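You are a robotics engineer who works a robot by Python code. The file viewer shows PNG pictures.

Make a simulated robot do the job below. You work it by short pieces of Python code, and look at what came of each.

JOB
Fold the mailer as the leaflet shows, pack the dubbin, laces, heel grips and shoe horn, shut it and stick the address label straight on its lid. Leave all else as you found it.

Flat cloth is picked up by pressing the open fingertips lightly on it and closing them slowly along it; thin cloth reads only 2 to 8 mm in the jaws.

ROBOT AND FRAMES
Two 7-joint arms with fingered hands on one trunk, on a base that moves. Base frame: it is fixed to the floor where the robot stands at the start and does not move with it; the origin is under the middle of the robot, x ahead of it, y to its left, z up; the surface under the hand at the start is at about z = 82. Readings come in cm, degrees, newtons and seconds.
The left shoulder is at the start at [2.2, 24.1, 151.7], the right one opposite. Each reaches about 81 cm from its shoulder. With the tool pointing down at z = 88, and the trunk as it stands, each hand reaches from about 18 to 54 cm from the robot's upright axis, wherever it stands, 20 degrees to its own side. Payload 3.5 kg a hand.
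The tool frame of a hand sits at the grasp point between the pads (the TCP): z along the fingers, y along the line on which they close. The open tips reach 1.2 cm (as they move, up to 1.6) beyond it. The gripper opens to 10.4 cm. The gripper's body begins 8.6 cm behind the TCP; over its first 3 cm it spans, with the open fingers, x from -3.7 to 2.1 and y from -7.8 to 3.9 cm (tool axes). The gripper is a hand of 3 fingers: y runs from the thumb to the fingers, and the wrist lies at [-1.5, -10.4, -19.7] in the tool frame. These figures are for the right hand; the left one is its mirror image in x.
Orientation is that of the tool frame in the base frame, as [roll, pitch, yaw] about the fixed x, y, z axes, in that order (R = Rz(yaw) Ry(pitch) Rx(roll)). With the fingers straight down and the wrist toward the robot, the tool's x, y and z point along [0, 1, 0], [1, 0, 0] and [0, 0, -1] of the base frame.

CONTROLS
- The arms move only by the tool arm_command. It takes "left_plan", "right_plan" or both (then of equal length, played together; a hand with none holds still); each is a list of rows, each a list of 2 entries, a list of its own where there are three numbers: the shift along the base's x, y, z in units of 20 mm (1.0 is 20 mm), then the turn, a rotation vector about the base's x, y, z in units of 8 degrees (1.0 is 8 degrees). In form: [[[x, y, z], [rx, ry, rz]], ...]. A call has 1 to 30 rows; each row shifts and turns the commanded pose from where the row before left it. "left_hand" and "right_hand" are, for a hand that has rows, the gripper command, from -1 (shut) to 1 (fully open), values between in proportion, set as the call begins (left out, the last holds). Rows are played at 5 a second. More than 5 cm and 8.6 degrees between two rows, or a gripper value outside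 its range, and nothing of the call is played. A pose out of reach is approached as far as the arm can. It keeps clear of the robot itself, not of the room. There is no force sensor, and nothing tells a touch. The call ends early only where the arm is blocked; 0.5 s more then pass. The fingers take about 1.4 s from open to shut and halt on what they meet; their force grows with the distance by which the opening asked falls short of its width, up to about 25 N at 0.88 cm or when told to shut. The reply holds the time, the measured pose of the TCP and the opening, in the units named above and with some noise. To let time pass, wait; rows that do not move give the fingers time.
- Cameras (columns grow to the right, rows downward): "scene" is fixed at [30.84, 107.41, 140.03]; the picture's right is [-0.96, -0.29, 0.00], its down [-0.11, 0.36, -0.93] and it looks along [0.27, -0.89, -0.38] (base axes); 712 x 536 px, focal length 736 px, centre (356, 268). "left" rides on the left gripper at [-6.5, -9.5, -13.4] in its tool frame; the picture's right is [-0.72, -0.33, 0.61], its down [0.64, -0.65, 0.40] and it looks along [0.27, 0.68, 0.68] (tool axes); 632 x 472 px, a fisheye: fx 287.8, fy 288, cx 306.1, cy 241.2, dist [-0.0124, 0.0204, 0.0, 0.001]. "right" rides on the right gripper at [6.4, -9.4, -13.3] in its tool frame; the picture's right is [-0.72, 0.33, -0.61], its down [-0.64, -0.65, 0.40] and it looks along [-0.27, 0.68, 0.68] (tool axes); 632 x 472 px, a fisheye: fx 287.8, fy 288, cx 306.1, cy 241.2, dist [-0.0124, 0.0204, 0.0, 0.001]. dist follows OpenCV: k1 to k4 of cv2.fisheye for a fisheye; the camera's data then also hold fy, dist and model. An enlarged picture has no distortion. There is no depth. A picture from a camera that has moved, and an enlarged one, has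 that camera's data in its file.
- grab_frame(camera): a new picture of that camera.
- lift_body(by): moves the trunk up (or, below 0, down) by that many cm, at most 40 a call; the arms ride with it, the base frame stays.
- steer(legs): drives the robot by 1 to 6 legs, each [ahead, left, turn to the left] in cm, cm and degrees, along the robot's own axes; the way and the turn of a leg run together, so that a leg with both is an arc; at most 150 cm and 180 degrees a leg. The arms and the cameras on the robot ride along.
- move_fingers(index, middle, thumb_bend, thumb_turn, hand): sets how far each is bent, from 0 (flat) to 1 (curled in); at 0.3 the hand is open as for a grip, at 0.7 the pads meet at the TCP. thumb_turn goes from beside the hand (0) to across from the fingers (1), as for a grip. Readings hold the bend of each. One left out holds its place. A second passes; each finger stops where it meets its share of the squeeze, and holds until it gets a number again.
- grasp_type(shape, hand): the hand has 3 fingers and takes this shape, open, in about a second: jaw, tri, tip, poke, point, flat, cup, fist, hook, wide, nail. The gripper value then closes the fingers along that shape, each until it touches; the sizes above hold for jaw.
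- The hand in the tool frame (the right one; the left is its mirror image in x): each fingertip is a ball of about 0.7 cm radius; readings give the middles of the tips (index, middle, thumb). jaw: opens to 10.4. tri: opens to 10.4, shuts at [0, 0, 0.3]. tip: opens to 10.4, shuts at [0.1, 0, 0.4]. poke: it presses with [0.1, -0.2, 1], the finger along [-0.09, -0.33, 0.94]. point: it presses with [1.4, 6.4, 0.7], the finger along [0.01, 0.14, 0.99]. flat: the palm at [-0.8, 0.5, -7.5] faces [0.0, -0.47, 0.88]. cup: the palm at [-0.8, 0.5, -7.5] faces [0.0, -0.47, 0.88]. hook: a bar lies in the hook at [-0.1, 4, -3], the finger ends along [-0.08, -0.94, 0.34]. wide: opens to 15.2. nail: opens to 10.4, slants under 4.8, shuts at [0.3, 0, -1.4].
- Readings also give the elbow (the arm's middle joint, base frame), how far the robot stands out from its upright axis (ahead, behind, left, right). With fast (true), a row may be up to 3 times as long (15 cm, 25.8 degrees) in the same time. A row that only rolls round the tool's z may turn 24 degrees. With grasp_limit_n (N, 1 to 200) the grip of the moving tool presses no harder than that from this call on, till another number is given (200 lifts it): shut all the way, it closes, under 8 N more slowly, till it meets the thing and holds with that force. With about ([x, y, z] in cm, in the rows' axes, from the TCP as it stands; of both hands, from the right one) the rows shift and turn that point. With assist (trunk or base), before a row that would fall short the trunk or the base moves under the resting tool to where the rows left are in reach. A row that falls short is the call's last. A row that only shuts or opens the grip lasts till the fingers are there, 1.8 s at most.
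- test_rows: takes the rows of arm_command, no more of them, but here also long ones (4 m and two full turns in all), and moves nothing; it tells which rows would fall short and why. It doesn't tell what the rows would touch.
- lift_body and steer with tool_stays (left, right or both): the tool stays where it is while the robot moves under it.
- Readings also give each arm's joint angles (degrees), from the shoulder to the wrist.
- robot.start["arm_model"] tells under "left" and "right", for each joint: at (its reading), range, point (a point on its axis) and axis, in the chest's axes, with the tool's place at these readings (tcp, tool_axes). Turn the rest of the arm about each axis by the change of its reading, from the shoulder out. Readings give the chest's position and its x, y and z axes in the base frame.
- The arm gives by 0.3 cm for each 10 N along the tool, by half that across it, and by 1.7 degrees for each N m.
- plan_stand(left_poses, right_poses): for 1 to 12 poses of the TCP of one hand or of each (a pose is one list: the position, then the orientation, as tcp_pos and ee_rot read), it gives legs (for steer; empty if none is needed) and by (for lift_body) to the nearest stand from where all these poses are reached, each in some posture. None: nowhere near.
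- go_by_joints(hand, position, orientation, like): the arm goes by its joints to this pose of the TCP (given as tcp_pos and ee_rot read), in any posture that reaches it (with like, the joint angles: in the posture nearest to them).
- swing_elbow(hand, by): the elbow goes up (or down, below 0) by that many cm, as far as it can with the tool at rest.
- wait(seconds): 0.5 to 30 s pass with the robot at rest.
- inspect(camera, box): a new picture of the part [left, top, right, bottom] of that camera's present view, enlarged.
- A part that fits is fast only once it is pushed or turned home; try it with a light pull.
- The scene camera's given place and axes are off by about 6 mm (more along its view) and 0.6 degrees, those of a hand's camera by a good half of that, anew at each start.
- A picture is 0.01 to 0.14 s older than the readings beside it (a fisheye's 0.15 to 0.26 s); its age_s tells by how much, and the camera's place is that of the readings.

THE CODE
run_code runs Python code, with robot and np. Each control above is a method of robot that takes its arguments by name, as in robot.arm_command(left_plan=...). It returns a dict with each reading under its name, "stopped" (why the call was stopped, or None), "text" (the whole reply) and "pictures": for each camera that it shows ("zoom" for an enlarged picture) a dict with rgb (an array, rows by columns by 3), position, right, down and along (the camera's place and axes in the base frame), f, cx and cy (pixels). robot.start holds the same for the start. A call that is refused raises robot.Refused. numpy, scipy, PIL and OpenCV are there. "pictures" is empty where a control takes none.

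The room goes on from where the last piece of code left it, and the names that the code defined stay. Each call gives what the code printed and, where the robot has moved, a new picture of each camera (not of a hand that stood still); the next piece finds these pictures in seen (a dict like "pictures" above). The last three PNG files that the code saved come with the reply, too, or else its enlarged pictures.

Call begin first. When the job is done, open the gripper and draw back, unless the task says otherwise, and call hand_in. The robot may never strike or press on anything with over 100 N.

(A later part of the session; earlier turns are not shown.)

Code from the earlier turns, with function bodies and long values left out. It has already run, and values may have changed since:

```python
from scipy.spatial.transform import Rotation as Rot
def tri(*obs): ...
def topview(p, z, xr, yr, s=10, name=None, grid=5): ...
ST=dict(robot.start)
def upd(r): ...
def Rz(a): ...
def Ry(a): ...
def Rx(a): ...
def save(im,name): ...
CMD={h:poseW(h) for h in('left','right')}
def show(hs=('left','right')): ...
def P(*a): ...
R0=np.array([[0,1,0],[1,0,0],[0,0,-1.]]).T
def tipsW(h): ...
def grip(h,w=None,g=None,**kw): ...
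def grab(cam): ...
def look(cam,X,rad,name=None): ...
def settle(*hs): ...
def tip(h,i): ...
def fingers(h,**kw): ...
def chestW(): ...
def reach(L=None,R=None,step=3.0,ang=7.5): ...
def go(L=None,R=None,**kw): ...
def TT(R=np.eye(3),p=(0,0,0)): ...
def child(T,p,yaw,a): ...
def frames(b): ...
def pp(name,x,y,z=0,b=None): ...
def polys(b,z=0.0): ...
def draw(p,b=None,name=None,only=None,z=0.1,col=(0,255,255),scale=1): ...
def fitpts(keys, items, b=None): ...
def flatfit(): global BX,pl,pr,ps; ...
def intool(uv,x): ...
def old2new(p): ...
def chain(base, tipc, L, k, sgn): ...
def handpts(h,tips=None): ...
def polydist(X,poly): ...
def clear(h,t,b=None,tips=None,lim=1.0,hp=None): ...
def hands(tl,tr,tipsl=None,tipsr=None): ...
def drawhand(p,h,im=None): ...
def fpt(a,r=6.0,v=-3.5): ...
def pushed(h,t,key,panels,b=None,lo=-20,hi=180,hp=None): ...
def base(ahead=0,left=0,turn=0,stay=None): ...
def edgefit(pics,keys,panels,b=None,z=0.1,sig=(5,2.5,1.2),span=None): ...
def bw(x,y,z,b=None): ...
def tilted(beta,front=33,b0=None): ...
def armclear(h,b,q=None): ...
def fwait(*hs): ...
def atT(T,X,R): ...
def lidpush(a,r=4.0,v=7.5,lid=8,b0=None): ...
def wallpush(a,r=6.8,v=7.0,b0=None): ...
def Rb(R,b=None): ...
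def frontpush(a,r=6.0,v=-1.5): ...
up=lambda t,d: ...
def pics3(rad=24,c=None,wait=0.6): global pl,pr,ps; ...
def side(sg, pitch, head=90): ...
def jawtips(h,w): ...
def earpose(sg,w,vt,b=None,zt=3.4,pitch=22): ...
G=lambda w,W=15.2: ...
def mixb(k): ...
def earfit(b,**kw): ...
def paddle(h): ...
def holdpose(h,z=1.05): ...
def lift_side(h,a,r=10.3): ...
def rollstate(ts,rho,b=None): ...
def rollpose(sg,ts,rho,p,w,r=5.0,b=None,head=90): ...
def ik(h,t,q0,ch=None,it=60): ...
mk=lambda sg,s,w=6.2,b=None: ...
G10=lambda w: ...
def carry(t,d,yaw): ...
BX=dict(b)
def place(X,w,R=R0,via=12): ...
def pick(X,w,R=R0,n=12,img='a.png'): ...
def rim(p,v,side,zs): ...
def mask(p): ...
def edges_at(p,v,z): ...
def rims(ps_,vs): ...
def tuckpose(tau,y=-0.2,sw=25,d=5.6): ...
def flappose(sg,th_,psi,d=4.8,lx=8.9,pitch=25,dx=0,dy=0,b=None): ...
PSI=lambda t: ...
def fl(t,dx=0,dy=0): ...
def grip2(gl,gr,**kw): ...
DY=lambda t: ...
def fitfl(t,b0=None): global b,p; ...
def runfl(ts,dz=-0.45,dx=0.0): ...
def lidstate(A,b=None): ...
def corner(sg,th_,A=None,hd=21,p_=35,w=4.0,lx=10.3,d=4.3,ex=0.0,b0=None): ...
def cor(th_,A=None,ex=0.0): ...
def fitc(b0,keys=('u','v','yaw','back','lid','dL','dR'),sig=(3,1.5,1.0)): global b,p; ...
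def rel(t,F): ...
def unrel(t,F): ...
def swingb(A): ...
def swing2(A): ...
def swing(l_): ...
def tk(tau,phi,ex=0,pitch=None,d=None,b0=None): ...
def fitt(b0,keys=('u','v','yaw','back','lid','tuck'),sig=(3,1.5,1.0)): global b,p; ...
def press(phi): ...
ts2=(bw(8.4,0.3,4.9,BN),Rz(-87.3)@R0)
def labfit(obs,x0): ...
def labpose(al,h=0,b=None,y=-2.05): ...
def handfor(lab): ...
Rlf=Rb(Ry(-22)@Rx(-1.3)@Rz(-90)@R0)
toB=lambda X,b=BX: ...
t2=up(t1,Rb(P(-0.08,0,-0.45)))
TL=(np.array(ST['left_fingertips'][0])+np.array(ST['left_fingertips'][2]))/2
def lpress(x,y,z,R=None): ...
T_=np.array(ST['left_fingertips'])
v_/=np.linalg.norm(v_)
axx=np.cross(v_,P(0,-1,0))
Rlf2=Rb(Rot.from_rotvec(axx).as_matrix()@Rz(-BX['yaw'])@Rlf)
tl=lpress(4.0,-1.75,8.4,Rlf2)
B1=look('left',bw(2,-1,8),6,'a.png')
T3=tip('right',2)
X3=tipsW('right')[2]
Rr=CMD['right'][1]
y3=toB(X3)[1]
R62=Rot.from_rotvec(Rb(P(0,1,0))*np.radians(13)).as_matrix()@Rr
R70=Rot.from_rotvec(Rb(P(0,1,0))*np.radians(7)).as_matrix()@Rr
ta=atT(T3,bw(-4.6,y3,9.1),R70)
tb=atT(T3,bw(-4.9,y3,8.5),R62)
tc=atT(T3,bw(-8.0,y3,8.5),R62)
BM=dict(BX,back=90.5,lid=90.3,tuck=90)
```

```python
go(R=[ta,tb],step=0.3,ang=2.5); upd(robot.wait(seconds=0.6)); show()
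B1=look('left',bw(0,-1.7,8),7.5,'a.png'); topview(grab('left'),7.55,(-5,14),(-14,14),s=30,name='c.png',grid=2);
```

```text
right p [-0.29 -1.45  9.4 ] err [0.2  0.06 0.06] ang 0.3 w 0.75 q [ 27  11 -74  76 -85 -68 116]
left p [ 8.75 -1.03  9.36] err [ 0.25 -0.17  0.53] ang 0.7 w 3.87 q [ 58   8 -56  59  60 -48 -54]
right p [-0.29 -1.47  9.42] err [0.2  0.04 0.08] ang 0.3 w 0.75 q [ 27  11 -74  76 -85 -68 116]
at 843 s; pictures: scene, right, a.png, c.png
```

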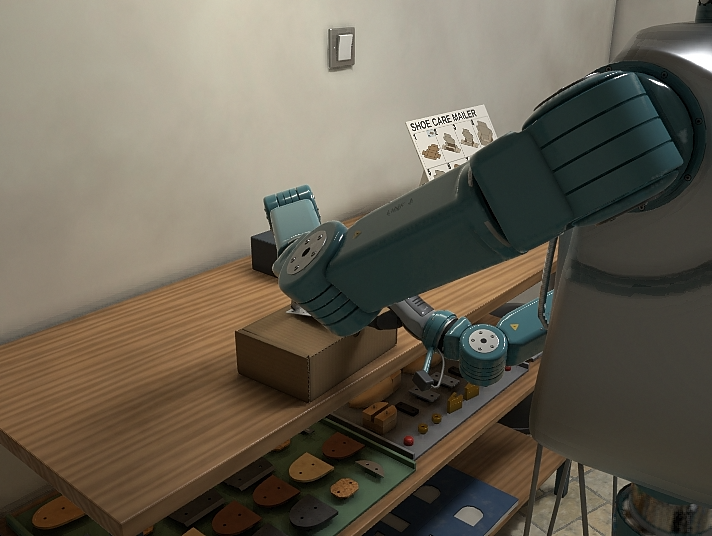

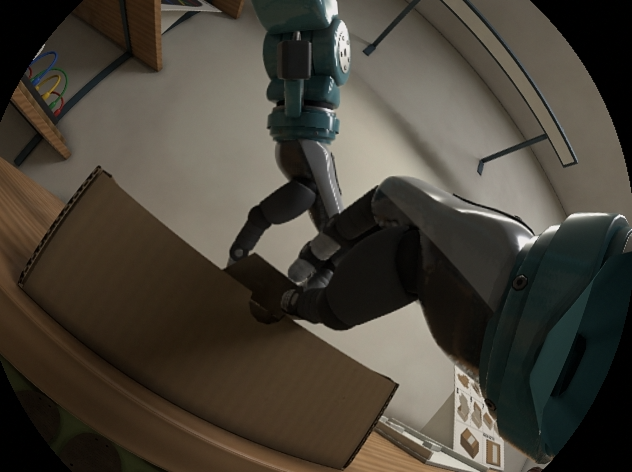

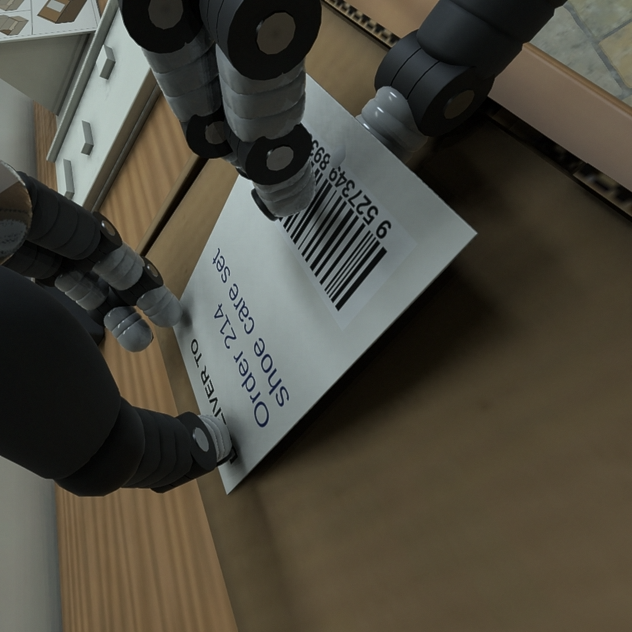

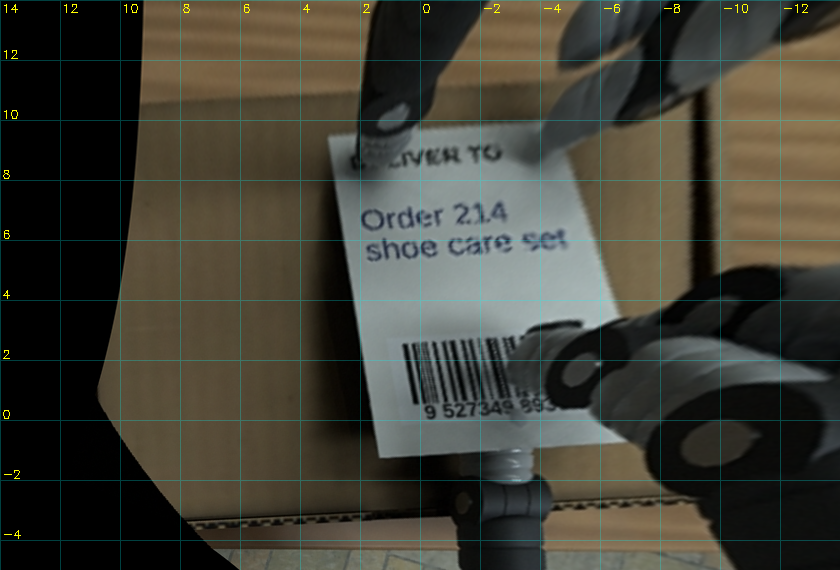

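```python
go(R=tc,step=0.25); upd(robot.wait(seconds=0.8)); show()
B1=look('left',bw(0,-1.7,8),7.5,'a.png'); topview(grab('left'),7.55,(-5,14),(-14,14),s=30,name='c.png',grid=2);
```

```text
right p [-3.45 -1.75  9.47] err [ 0.13 -0.07  0.13] ang 0.5 w 0.89 q [ 24  13 -75  82 -87 -70 113]
left p [ 8.62 -1.12  8.9 ] err [ 0.12 -0.25  0.07] ang 0.5 w 4.09 q [ 57   8 -56  59  60 -48 -54]
right p [-3.47 -1.71  9.43] err [ 0.11 -0.04  0.09] ang 0.4 w 0.89 q [ 24  13 -75  82 -87 -70 113]
at 847 s; pictures: scene, right, left, a.png, c.png
```

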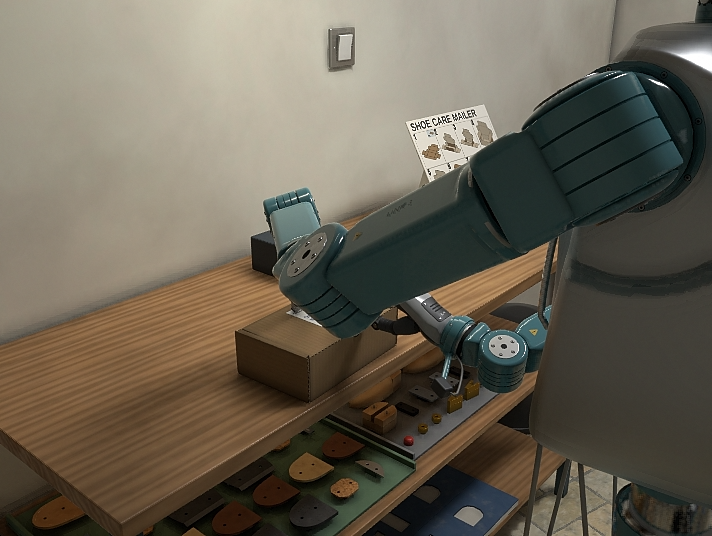

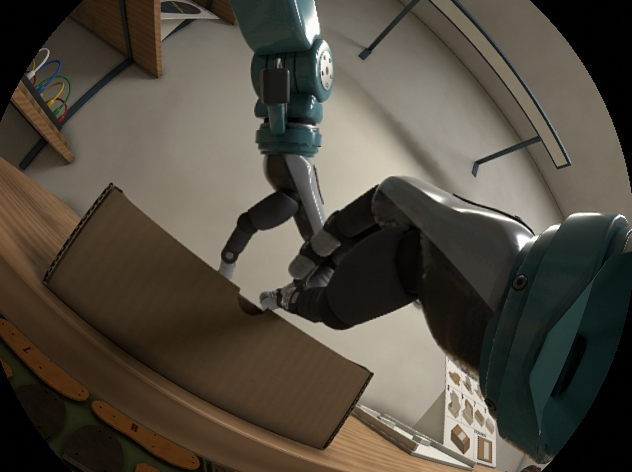

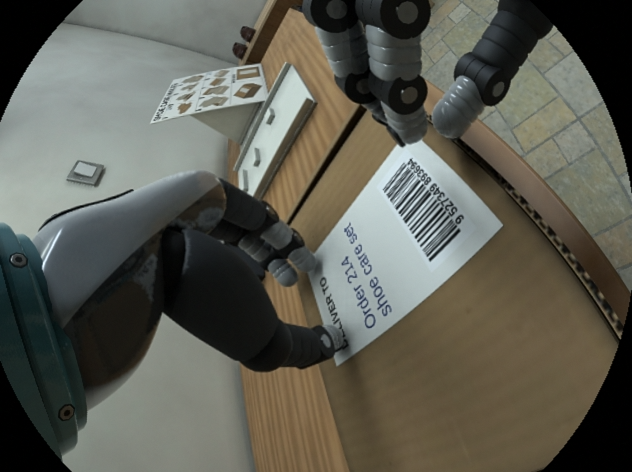

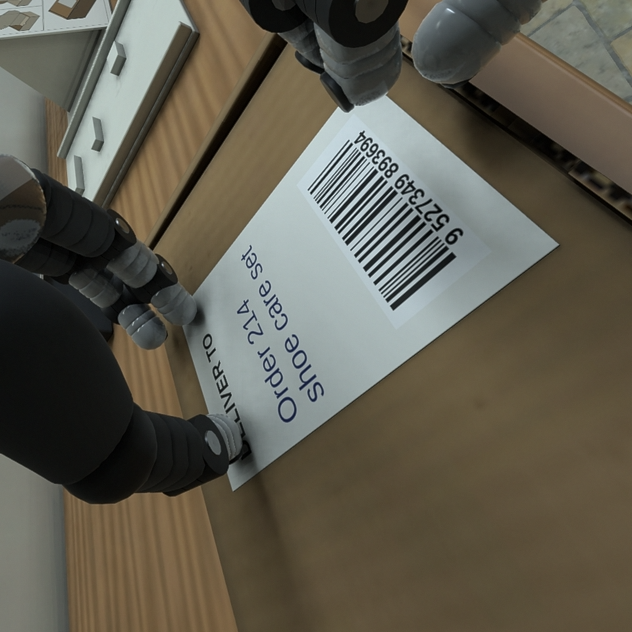

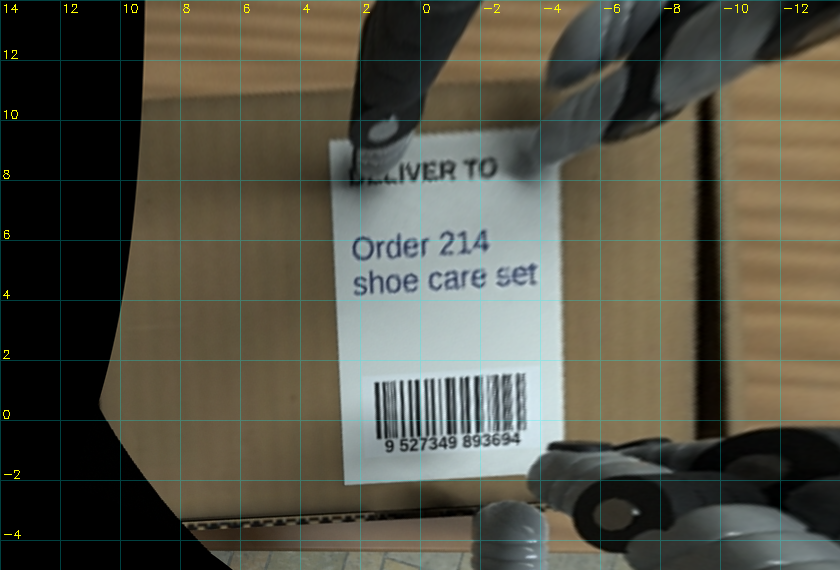

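```python
trv=(P(0,-12,17),Ry(-10)@Rx(10)@R0)
go(L=[up(tl,(0,0,1.5)),up(tl,(0,3,5)),(P(10,9,16),Rb(Ry(-10)@Rz(-90)@R0))],R=[up(tc,(-0.5,0,2)),(P(-2,-6,15),Ry(-45)@R0),(P(9,-14,15),Rb(Rz(20)@Ry(-5)@R0))],step=1.8)
upd(robot.wait(seconds=0.8))
B1=look('left',bw(0,0,7.5),12,'a.png'); B2=look('right',bw(0,0,7.5),13,'b.png')
im=[topview(q,7.5,(-5,14),(-13,14),s=32,grid=0) for q in (B1,B2)]; save(np.vstack(im),'c.png')
```

```text
left p [10.12  8.98 15.95] err [ 0.12 -0.02 -0.05] ang 0.6 w 3.94 q [ 69  13 -49  47  79 -71 -70]
right p [  9.19 -13.98  15.18] err [0.19 0.02 0.18] ang 0.4 w 0.89 q [ 62  31 -61  83  45 -57  24]
at 851 s; pictures: scene, right, left, a.png, b.png, c.png
```

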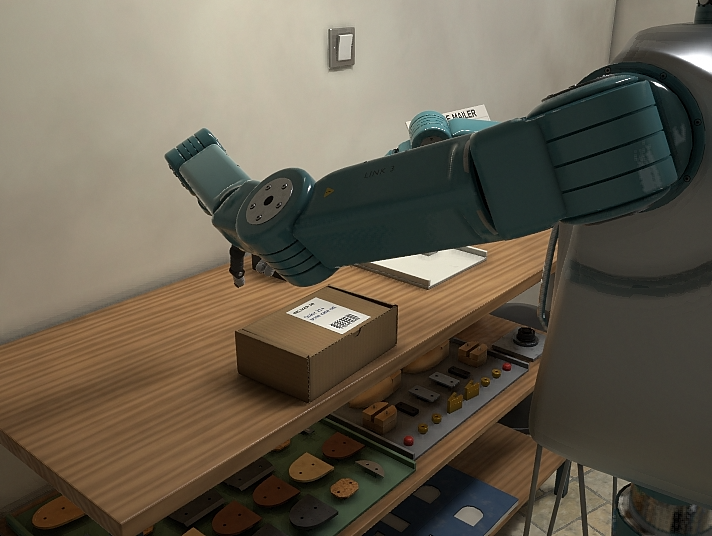

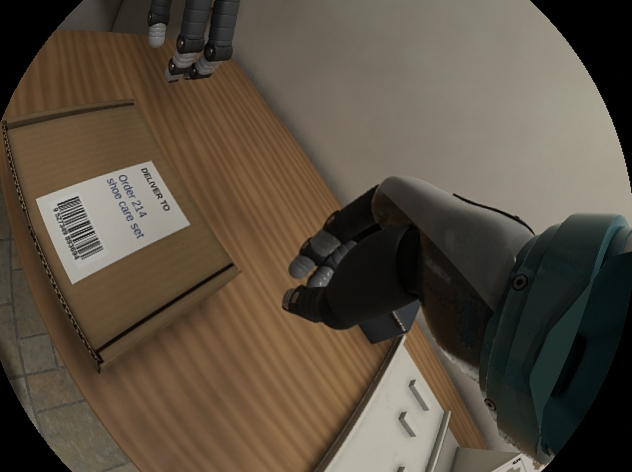

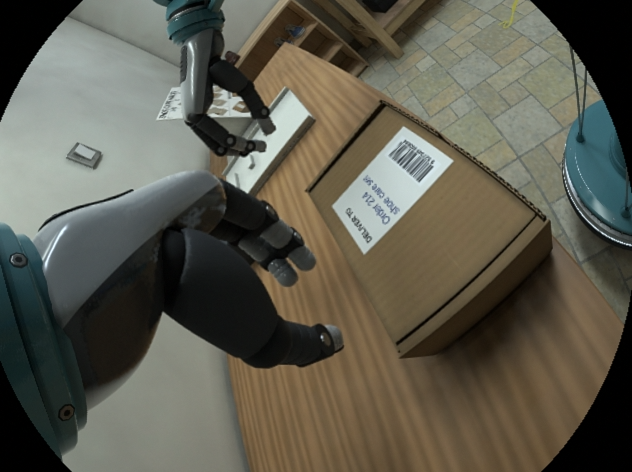

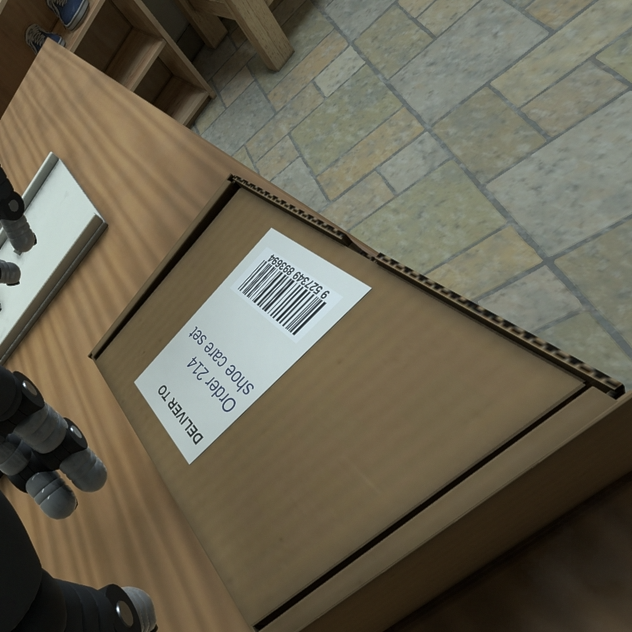

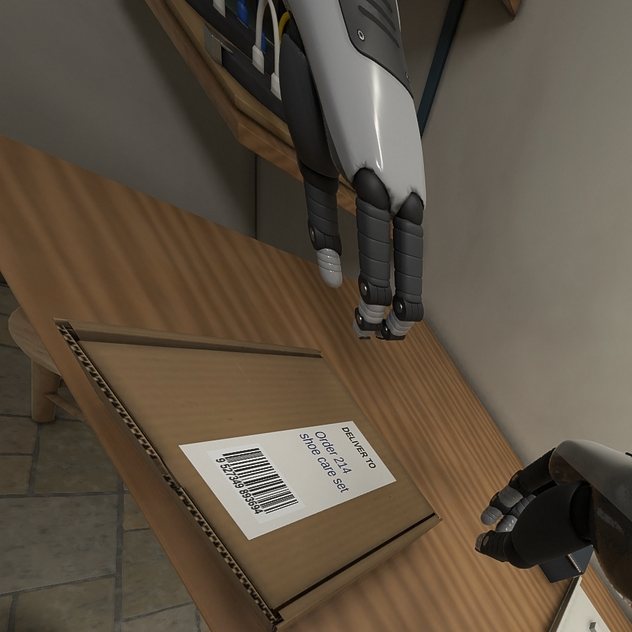

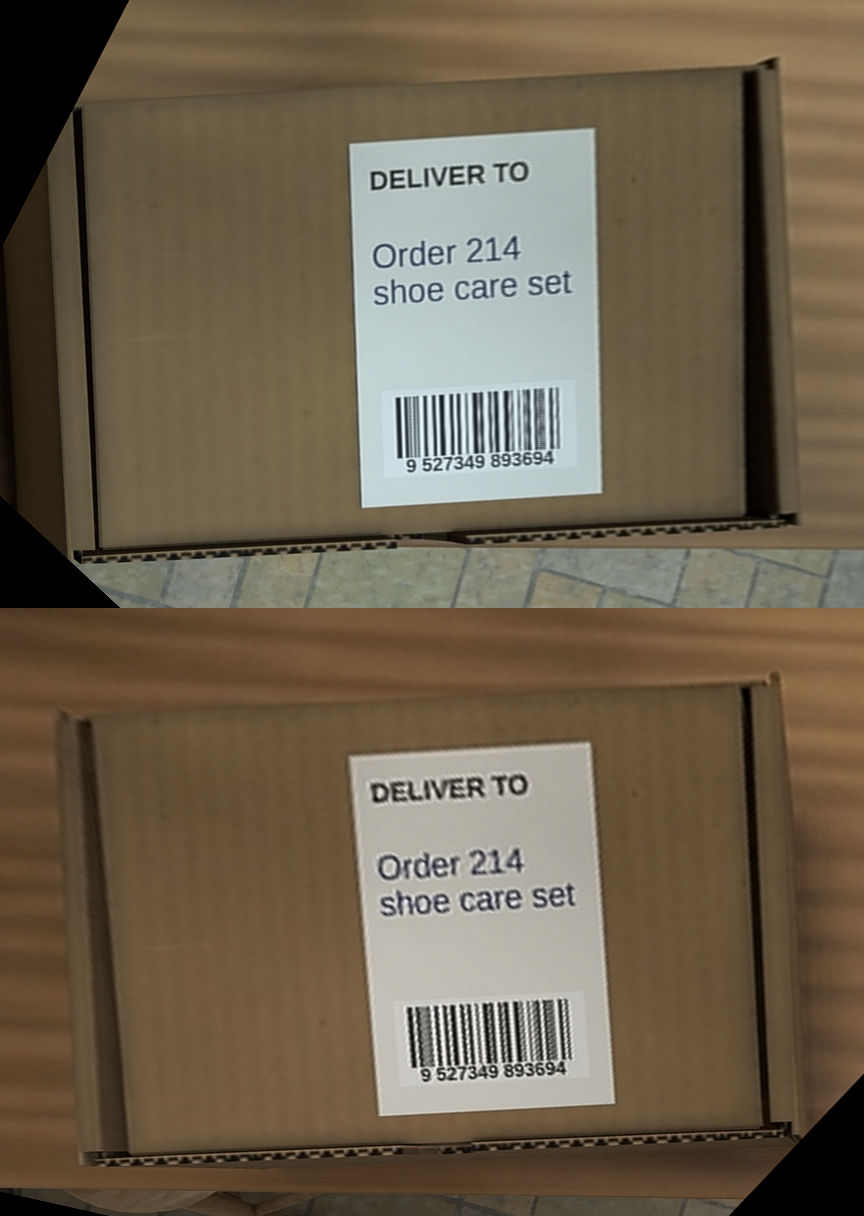

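```python
C_={'NL':tri((B1,(371,288)),(B2,(178,444)))[0],'NR':tri((B1,(271,228)),(B2,(249,540)))[0],'FL':tri((B1,(190,463)),(B2,(352,421)))[0],'FR':tri((B1,(134,381)),(B2,(397,480)))[0]}
for k in C_: print(k,toB(C_[k]))
zf=(C_['FL'][2]+C_['FR'][2])/2; zn=(C_['NL'][2]+C_['NR'][2])/2
zs=lambda x: np.interp(x,[-5.9,5.4],[zn,zf])
go(R=(P(4,-24,17),Rb(Rz(20)@Ry(-5)@R0)))
for x in (3.9,-0.3,-4.6):
    t=lpress(x,-1.7,zs(x)+0.85,Rlf2)
    go(L=[up(t,(0,0,2.0))],step=2.0,quiet=True); go(L=[up(t,(0,0,0.3)),up(t,(0,0,-0.65))],step=0.35,quiet=True); upd(robot.wait(seconds=1.2)); show(['left']); print([toB(q).tolist() for q in tipsW('left')])
    go(L=up(t,(0,0,2.0)),step=0.8,quiet=True)
look('left',bw(0,-1.7,7.5),10,'a.png'); look('scene',bw(0,0,6),13,'b.png');
```

```text
NL [-6.02  2.12  7.18]
NR [-5.99 -5.47  7.16]
FL [5.25 2.13 7.45]
FR [ 5.34 -5.42  7.58]
right p [  4.41 -24.13  16.99] err [ 0.41 -0.13 -0.01] ang 0.4 w 0.89 q [ 56  50 -56  98  54 -55  20]
left p [ 8.68 -0.99  8.78] err [ 0.29 -0.16  0.68] ang 0.7 w 3.68 q [ 57   8 -57  59  60 -47 -54]
[[4.14, -4.44, 8.45], [5.73, -4.41, 9.01], [4.36, 0.47, 8.56]]
left p [ 4.31 -1.18  8.79] err [ 0.11 -0.14  0.82] ang 0.6 w 3.9 q [ 52  13 -58  74  52 -50 -42]
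[[-0.08, -4.58, 8.37], [1.36, -4.37, 9.0], [-0.21, 1.1, 8.37]]
left p [-0.02 -1.4   8.65] err [ 0.07 -0.13  0.81] ang 0.5 w 4.04 q [ 47  17 -59  87  45 -53 -33]
[[-4.43, -4.57, 8.23], [-2.98, -4.37, 8.86], [-4.51, 1.04, 8.24]]
at 870 s; pictures: scene, right, left, a.png, b.png
```

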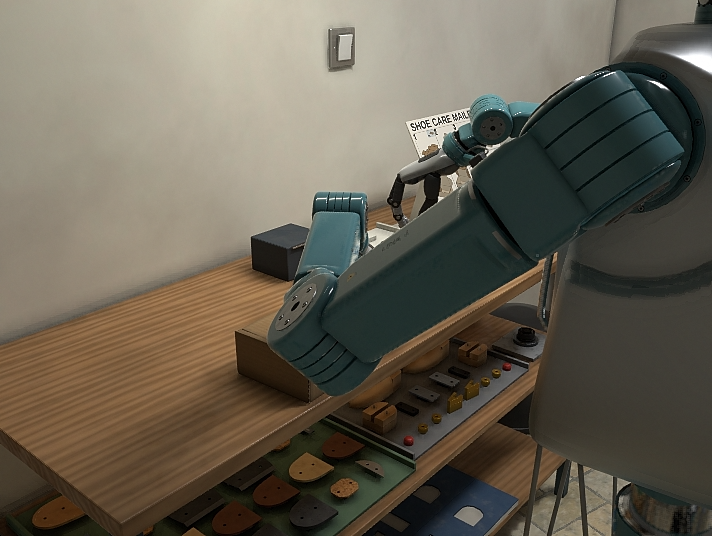

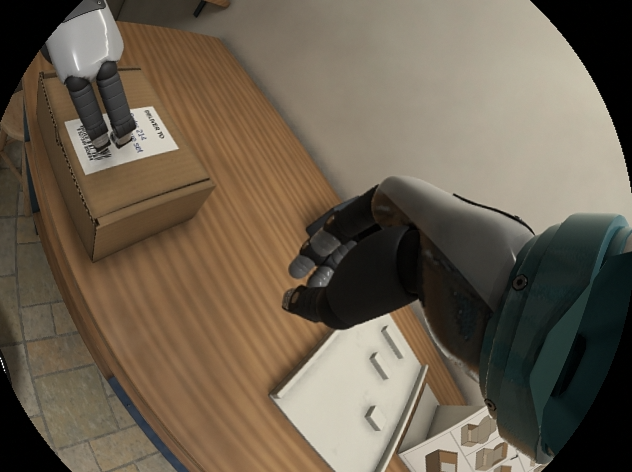

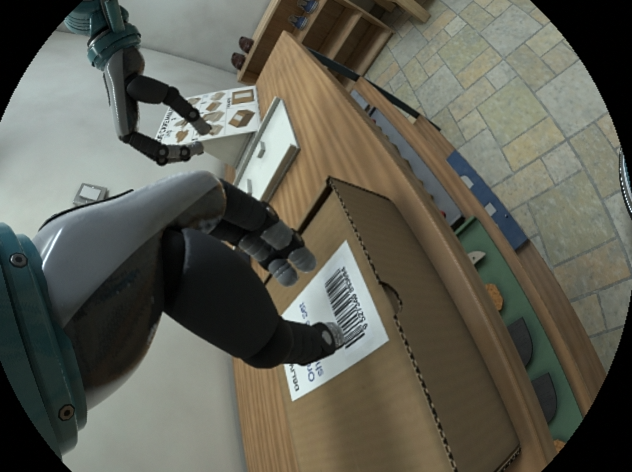

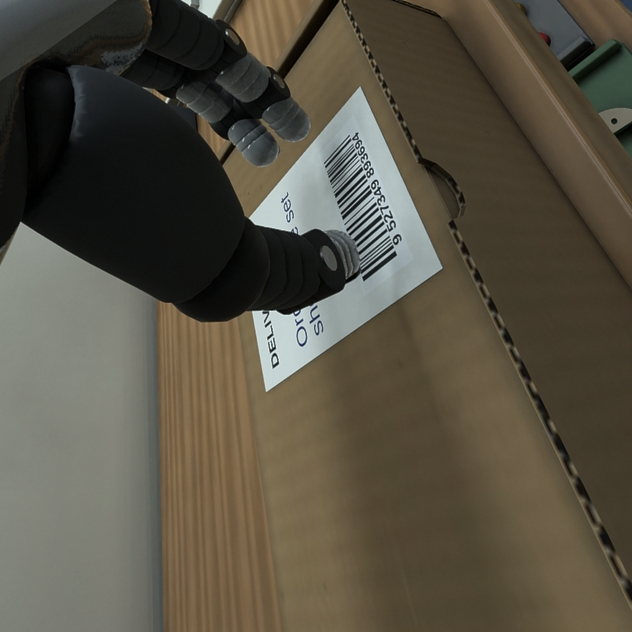

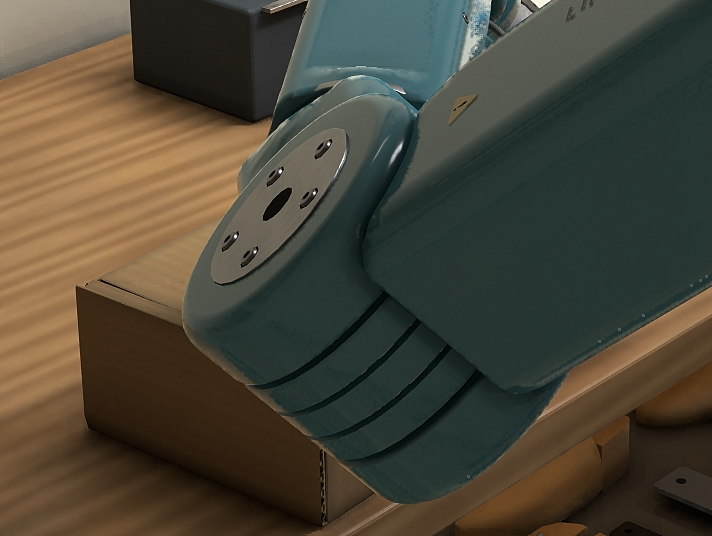

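```python
grip('left',1.2); fwait('left')
T_=np.array(ST['left_fingertips']); TL=(T_[0]+T_[2])/2
v_=Rz(-BX['yaw'])@Rlf2@(T_[0]-T_[2]); v_/=np.linalg.norm(v_); axx=np.cross(v_,P(0,-1,0)); axx[2]=0
Rlf3=Rb(Rot.from_rotvec(axx).as_matrix()@Rz(-BX['yaw'])@Rlf2)
for x in (-4.6,3.9,-0.3):
    t=lpress(x,-1.7,zs(x)+0.95,Rlf3)
    go(L=[up(t,(0,0,1.8))],step=2.0,quiet=True); go(L=[up(t,(0,0,0.3)),up(t,(0,0,-0.6))],step=0.35,quiet=True); upd(robot.wait(seconds=1.5)); show(['left'])
    if x!=-0.3: go(L=up(t,(0,0,1.8)),step=0.8,quiet=True)
go(L=up(t,(0,0,-0.25)),step=0.3,quiet=True); go(L=up(t,Rb(P(0.9,0,-0.25))),step=0.2); upd(robot.wait(seconds=0.5))
go(L=[up(t,(0.9,0,2)),up(t,(2,4,6)),(P(10,9,16),Rb(Ry(-10)@Rz(-90)@R0))],R=[CMD['right'],CMD['right'],(P(9,-14,15),Rb(Rz(20)@Ry(-5)@R0))],step=1.8)
upd(robot.wait(seconds=0.8))
B1=look('left',bw(0,0,7.5),12,'a.png'); B2=look('right',bw(0,0,7.5),13,'b.png')
im=[topview(q,7.5,(-5,14),(-13,14),s=32,grid=0) for q in (B1,B2)]; save(np.vstack(im),'c.png')
```

```text
left w 1.19 tips [[-0.6, 1.16, 0.27], [1.14, 1.2, 0.32], [-0.11, -1.25, 0.18]] bend [0.68, 0.66, 0.65, 1.0]
left [[-0.56, 1.33, 0.39], [1.13, 1.31, 0.38], [-0.01, -1.46, 0.27]] [0.66, 0.65, 0.65, 1.0]
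left p [ 0.26 -1.34  8.63] err [ 0.34 -0.06  0.65] ang 0.4 w 1.27 q [ 46  18 -58  87  48 -49 -36]
left p [ 8.7  -0.84  8.89] err [ 0.29 -0.01  0.65] ang 0.4 w 1.2 q [ 56   9 -55  60  63 -46 -56]
left p [ 4.47 -1.16  8.81] err [ 0.25 -0.11  0.7 ] ang 0.4 w 1.18 q [ 52  14 -58  75  56 -47 -44]
left p [ 5.27 -1.12  8.82] err [ 0.16 -0.11  0.36] ang 0.4 w 1.25 q [ 52  14 -58  72  58 -46 -46]
left p [10.18  9.03 15.91] err [ 0.18  0.03 -0.09] ang 0.4 w 1.17 q [ 70  13 -51  47  81 -70 -70]
right p [  9.22 -14.03  15.08] err [ 0.22 -0.03  0.08] ang 0.3 w 0.89 q [ 62  31 -61  83  45 -57  24]
at 895 s; pictures: scene, right, left, a.png, b.png, c.png
```

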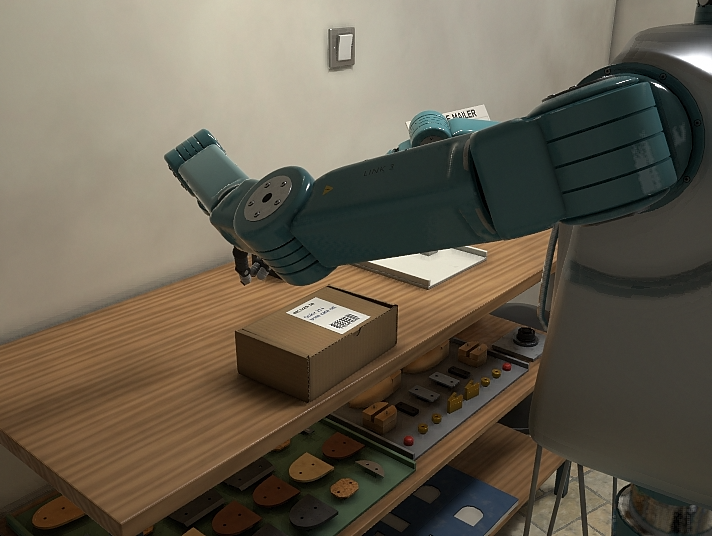

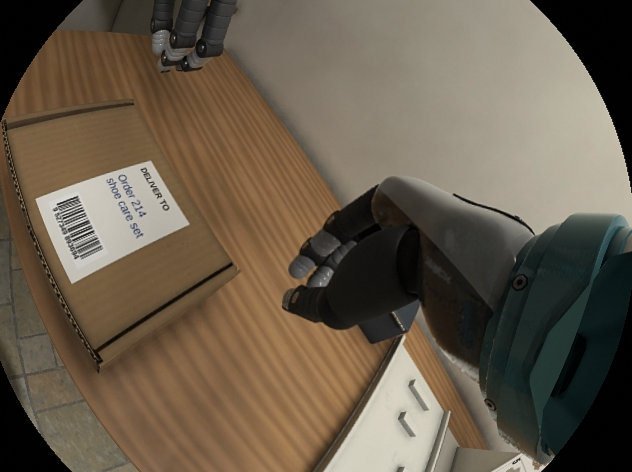

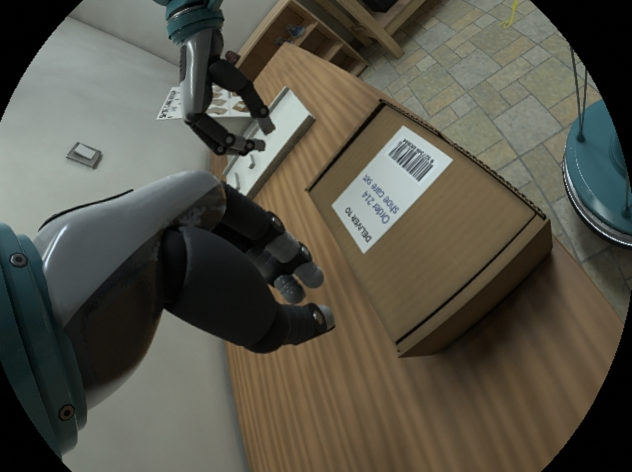

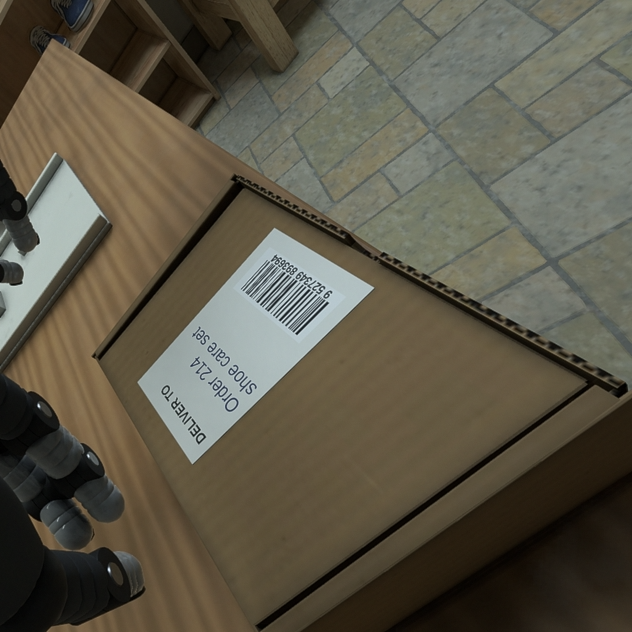

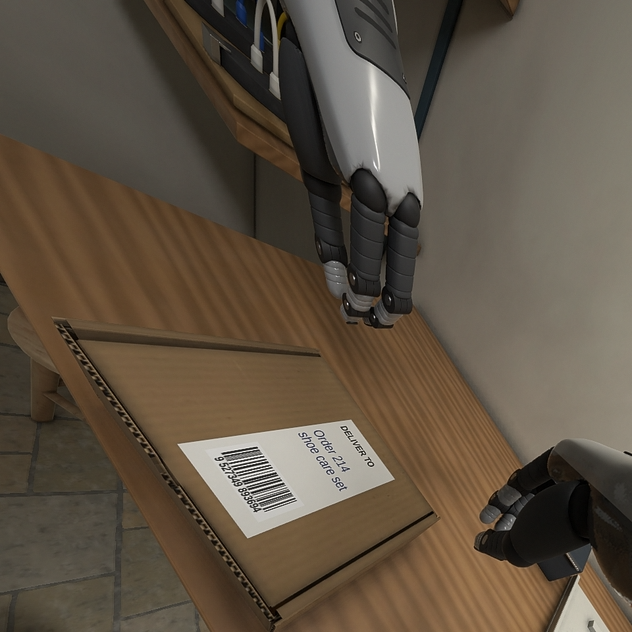

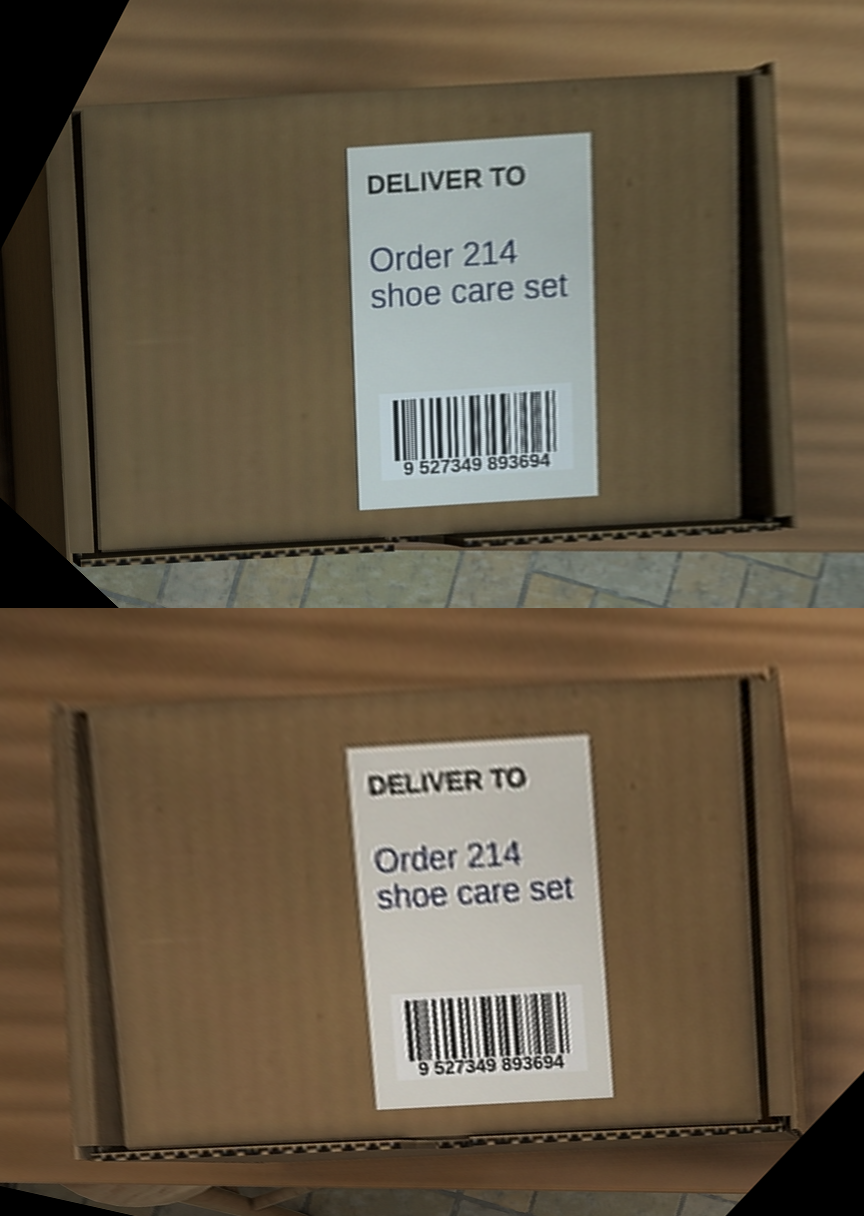

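```python
grip('left',3.0); fwait('left')
T_=np.array(ST['left_fingertips']); TL=(T_[0]+T_[2])/2
Rq=Ry(-48)@Rz(-90)@R0; v_=Rq@(T_[0]-T_[2]); v_/=np.linalg.norm(v_); Rq=Rb(Rot.from_rotvec(np.cross(v_,P(0,-1,0))).as_matrix()@Rq)
t=lpress(0.5,-1.7,zs(0.5)+0.85,Rq); print(clear('left',t,BM,lim=1.0))
go(L=[up(t,(1,4,6)),up(t,(0,0,1.8))],R=[(P(4,-24,17),Rb(Rz(20)@Ry(-5)@R0))],step=2.0); go(L=[up(t,(0,0,0.3)),up(t,(0,0,-0.45))],step=0.3); upd(robot.wait(seconds=1))
go(L=up(t,Rb(P(1.3,0,-0.45))),step=0.2); upd(robot.wait(seconds=0.5))
go(L=[up(t,(1.3,0,2)),up(t,(2,4,6)),(P(10,9,16),Rb(Ry(-10)@Rz(-90)@R0))],R=[CMD['right'],CMD['right'],(P(9,-14,15),Rb(Rz(20)@Ry(-5)@R0))],step=1.8)
upd(robot.wait(seconds=0.8))
B1=look('left',bw(0,0,7.5),12); B2=look('right',bw(0,0,7.5),13); look('scene',bw(0,0,5),13,'b.png')
im=[topview(q,7.5,(-5,14),(-13,14),s=32,grid=0) for q in (B1,B2)]; save(np.vstack(im),'c.png')
```

```text
left w 2.84 tips [[-0.65, 2.21, 0.42], [1.11, 2.16, 0.42], [0.02, -2.28, 0.31]] bend [0.59, 0.59, 0.59, 1.0]
left [[-0.65, 2.21, 0.42], [1.11, 2.16, 0.42], [0.02, -2.28, 0.31]] [0.59, 0.59, 0.59, 1.0]
{'lid': ('t3', -0.0)}
left p [ 4.9  -1.   10.26] err [ 0.09 -0.01 -0.23] ang 0.5 w 2.85 q [ 39  16 -55  89  18 -35 -35]
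right p [  4.19 -24.12  17.  ] err [ 0.19 -0.12  0.  ] ang 0.3 w 0.89 q [ 56  50 -56  98  54 -56  20]
left p [ 4.86 -1.21  8.63] err [ 0.05 -0.22  0.39] ang 0.7 w 3.0 q [ 38  16 -56  86  17 -32 -35]
left p [ 6.13 -0.98  8.87] err [ 0.02 -0.05  0.63] ang 0.7 w 2.75 q [ 40  15 -56  83  19 -31 -36]
left p [10.16  9.03 15.84] err [ 0.16  0.03 -0.16] ang 0.5 w 2.98 q [ 71  14 -56  47  85 -69 -70]
right p [  9.27 -14.01  15.  ] err [ 0.27 -0.01  0.  ] ang 0.3 w 0.89 q [ 61  31 -61  83  45 -57  24]
at 908 s; pictures: scene, left, b.png, c.png
```

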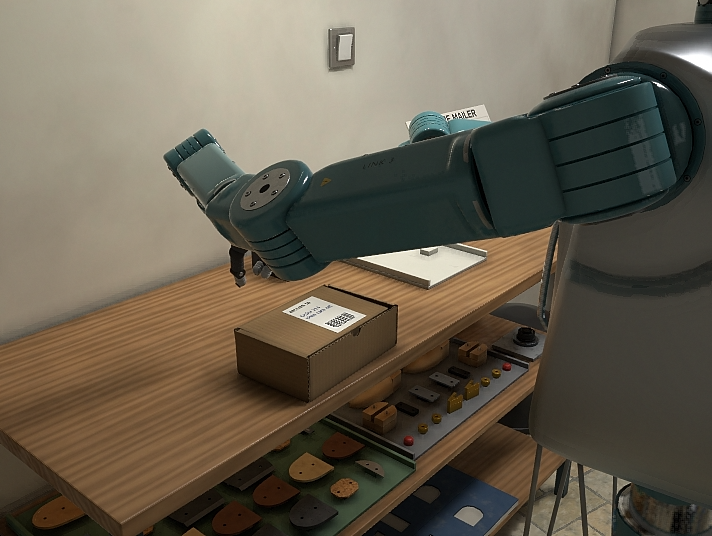

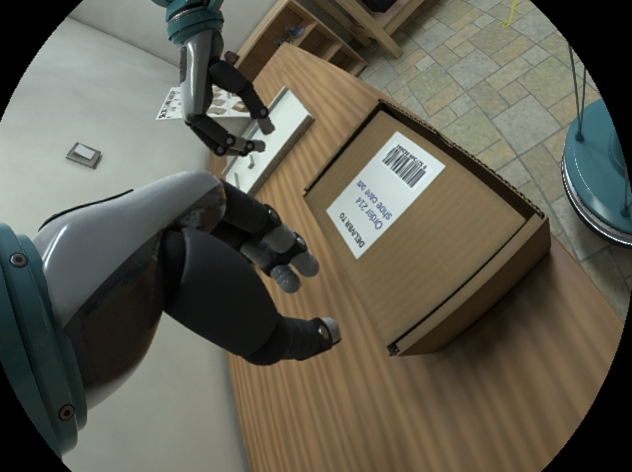

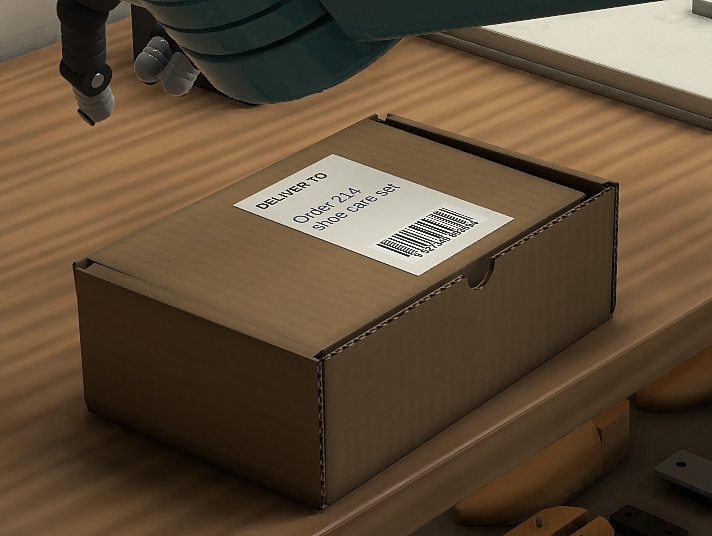

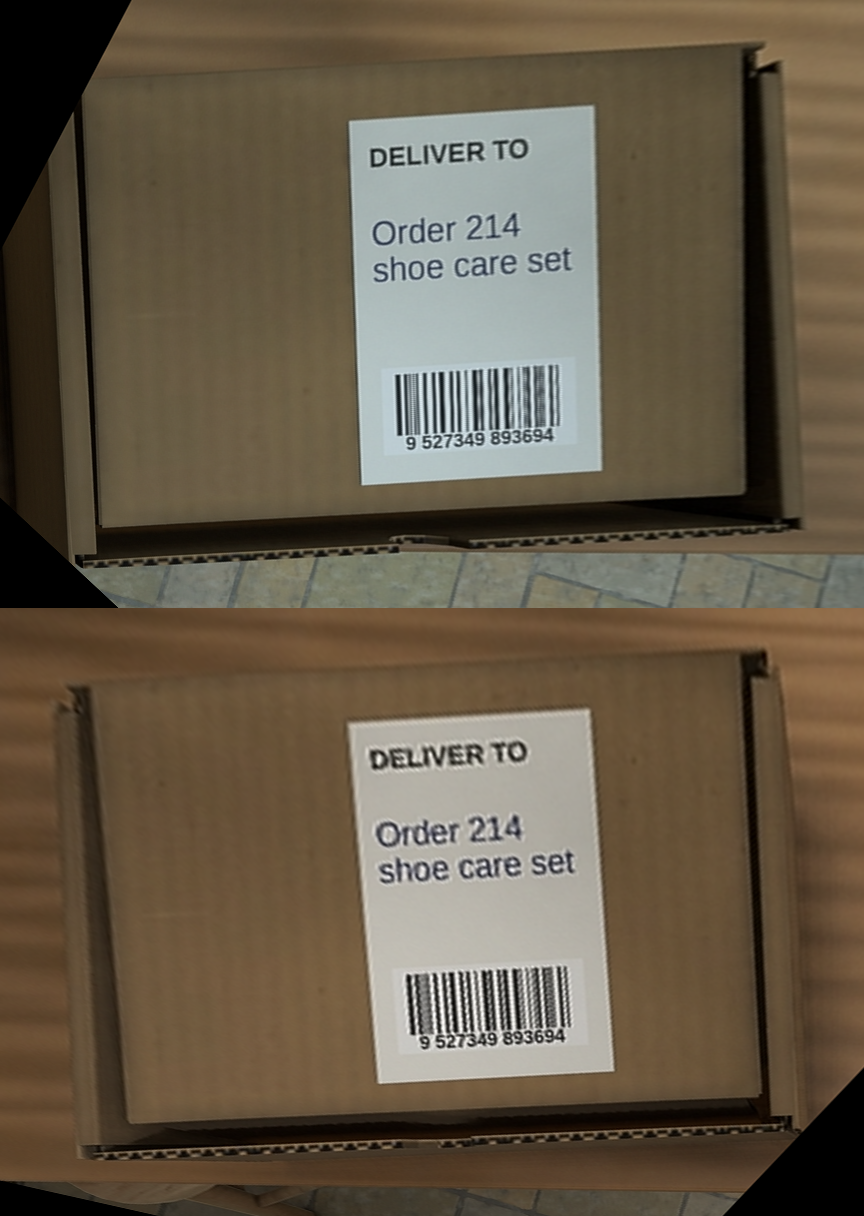

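```python
go(L=(P(10,12,17),Rz(-87)@Ry(-5)@R0),R=(P(1,-12,17),Ry(-25)@Rx(15)@R0),gl=G10(8),gr=G10(6)); fwait('left','right')
base(9.5,0,0,stay='both'); print(chestW()[0])
T3=tip('right',2); Rp=Ry(-30)@Rx(18)@R0
pp0=atT(T3,P(-4.8,-1.65,6.3),Rp); ppm=atT(T3,P(-3.6,-1.65,6.3),Rp); pp1=atT(T3,P(-3.05,-1.65,6.3),Rp)
tsb=up(ts2,(1.3,0,0))
print(reach([up(tsb,(0,3,8)),tsb,ts2],[up(pp0,(-0.5,0,5)),pp0,pp1])[:400])
```

```text
left p [10.06 11.85 16.84] err [ 0.06 -0.15 -0.16] ang 1.1 w 8.07 q [ 80   5 -47  13  89 -80 -88]
right p [  1.27 -12.05  17.03] err [ 0.27 -0.05  0.03] ang 0.4 w 5.8 q [ 35  38 -51 116   1 -58  68]
left [[-0.68, 4.7, 0.33], [1.16, 4.73, 0.44], [0.03, -4.77, 0.24]] [0.39, 0.39, 0.39, 0.99]
right [[0.6, 3.74, 0.35], [-1.04, 3.71, 0.39], [-0.06, -3.79, 0.32]] [0.47, 0.47, 0.48, 1.0]
robot [-42.17   0.33] -0.29999999999999716
[-39.18   0.08  46.09]
every row is in reach
left fingertips at the last pose, as now bent (base frame): [[73.9, 1.6, 86.5], [75.5, 1.0, 86.5], [77.8, 10.3, 86.6]]
right fingertips at the last pose, as now bent (base frame): [[66.3, 7.8, 92.1], [65.9, 6.2, 91.6], [60.1, 9.7, 88.3]]
at 913 s; pictures: scene, right, left
```

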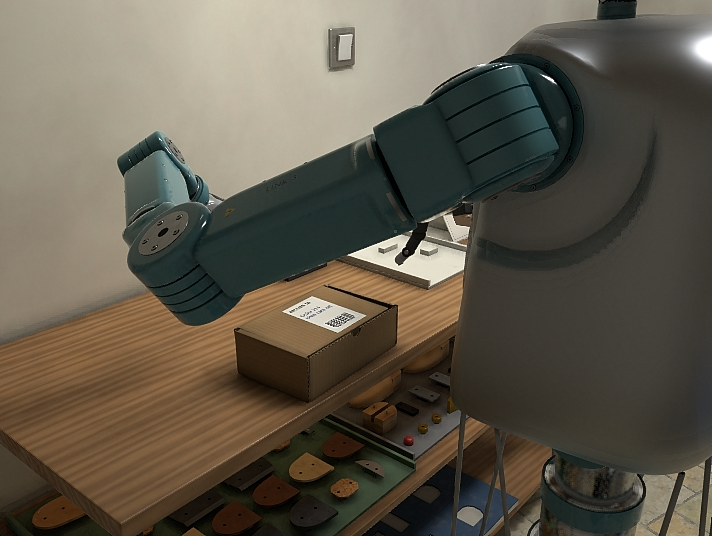

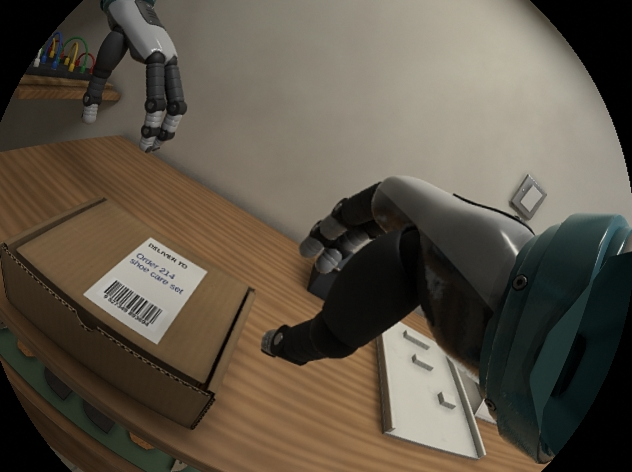

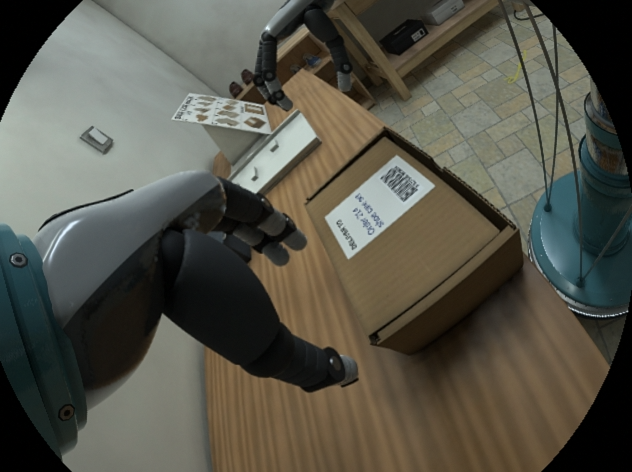

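```python
go(L=[up(tsb,(0,3,8)),up(tsb,(0,0,3)),tsb],R=[up(pp0,(-0.5,-3,6)),up(pp0,(-0.3,0,3)),pp0],step=1.5); settle('left','right')
go(R=ppm,step=0.4)
go(L=up(ts2,(-0.25,0,0)),R=pp1,step=0.25); upd(robot.wait(seconds=0.8)); show()
look('scene',bw(0,0,5),13,'a.png')
go(L=up(ts2,(0.3,0,0)),R=ppm,step=0.2,quiet=True); go(L=tsb,R=pp0,step=0.5,quiet=True)
go(L=[up(tsb,(0,2,8)),(P(10,9,16),Rb(Ry(-10)@Rz(-90)@R0))],R=[up(pp0,(-0.5,-2,6)),(P(9,-14,15),Rb(Rz(20)@Ry(-5)@R0))],step=1.8)
upd(robot.wait(seconds=2))
B1=look('left',bw(0,0,7.5),12); B2=look('right',bw(0,0,7.5),13); look('scene',bw(0,0,5),13,'b.png')
im=[topview(q,7.5,(-5,14),(-13,14),s=32,grid=0) for q in (B1,B2)]; save(np.vstack(im),'c.png')
```

```text
left p [14.34  0.9   4.97] err [-0.06 -0.08  0.07] ang 0.4 w 8.07 q [ 66  -3 -56  22  85 -64 -78]
right p [-1.76 -1.64  8.37] err [-0.08  0.05 -0.1 ] ang 0.1 w 5.8 q [ 13  25 -63 117 -40 -58  82]
left p [14.48  1.13  4.8 ] err [ 0.08  0.15 -0.1 ] ang 0.2 w 8.07 q [ 67  -5 -56  19  85 -64 -80]
right p [-1.66 -1.81  8.46] err [ 0.02 -0.12 -0.01] ang 0.2 w 5.8 q [ 13  25 -63 117 -40 -58  82]
right p [-0.51 -1.7   8.67] err [-0.03 -0.01  0.2 ] ang 0.2 w 5.89 q [ 14  24 -62 116 -38 -57  82]
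left p [13.06  1.22  4.82] err [ 0.21  0.24 -0.08] ang 0.5 w 8.07 q [ 64   4 -65  38  89 -61 -68]
right p [-0.07 -1.68  8.63] err [-0.14  0.01  0.16] ang 0.5 w 6.13 q [ 15  24 -62 115 -37 -57  81]
left p [13.07  1.24  4.81] err [ 0.22  0.26 -0.09] ang 0.5 w 8.0 q [ 64   4 -65  38  89 -61 -68]
right p [-0.1  -1.65  8.59] err [-0.17  0.04  0.12] ang 0.5 w 5.97 q [ 15  24 -62 115 -37 -57  81]
left p [10.04  9.29 15.79] err [ 0.04  0.29 -0.21] ang 0.1 w 8.11 q [ 68  34 -69  86  86 -60 -46]
right p [  8.76 -14.09  14.97] err [-0.24 -0.09 -0.03] ang 0.3 w 5.88 q [ 50  41 -57 110  36 -66  37]
at 929 s; pictures: scene, right, left, a.png, b.png, c.png
```

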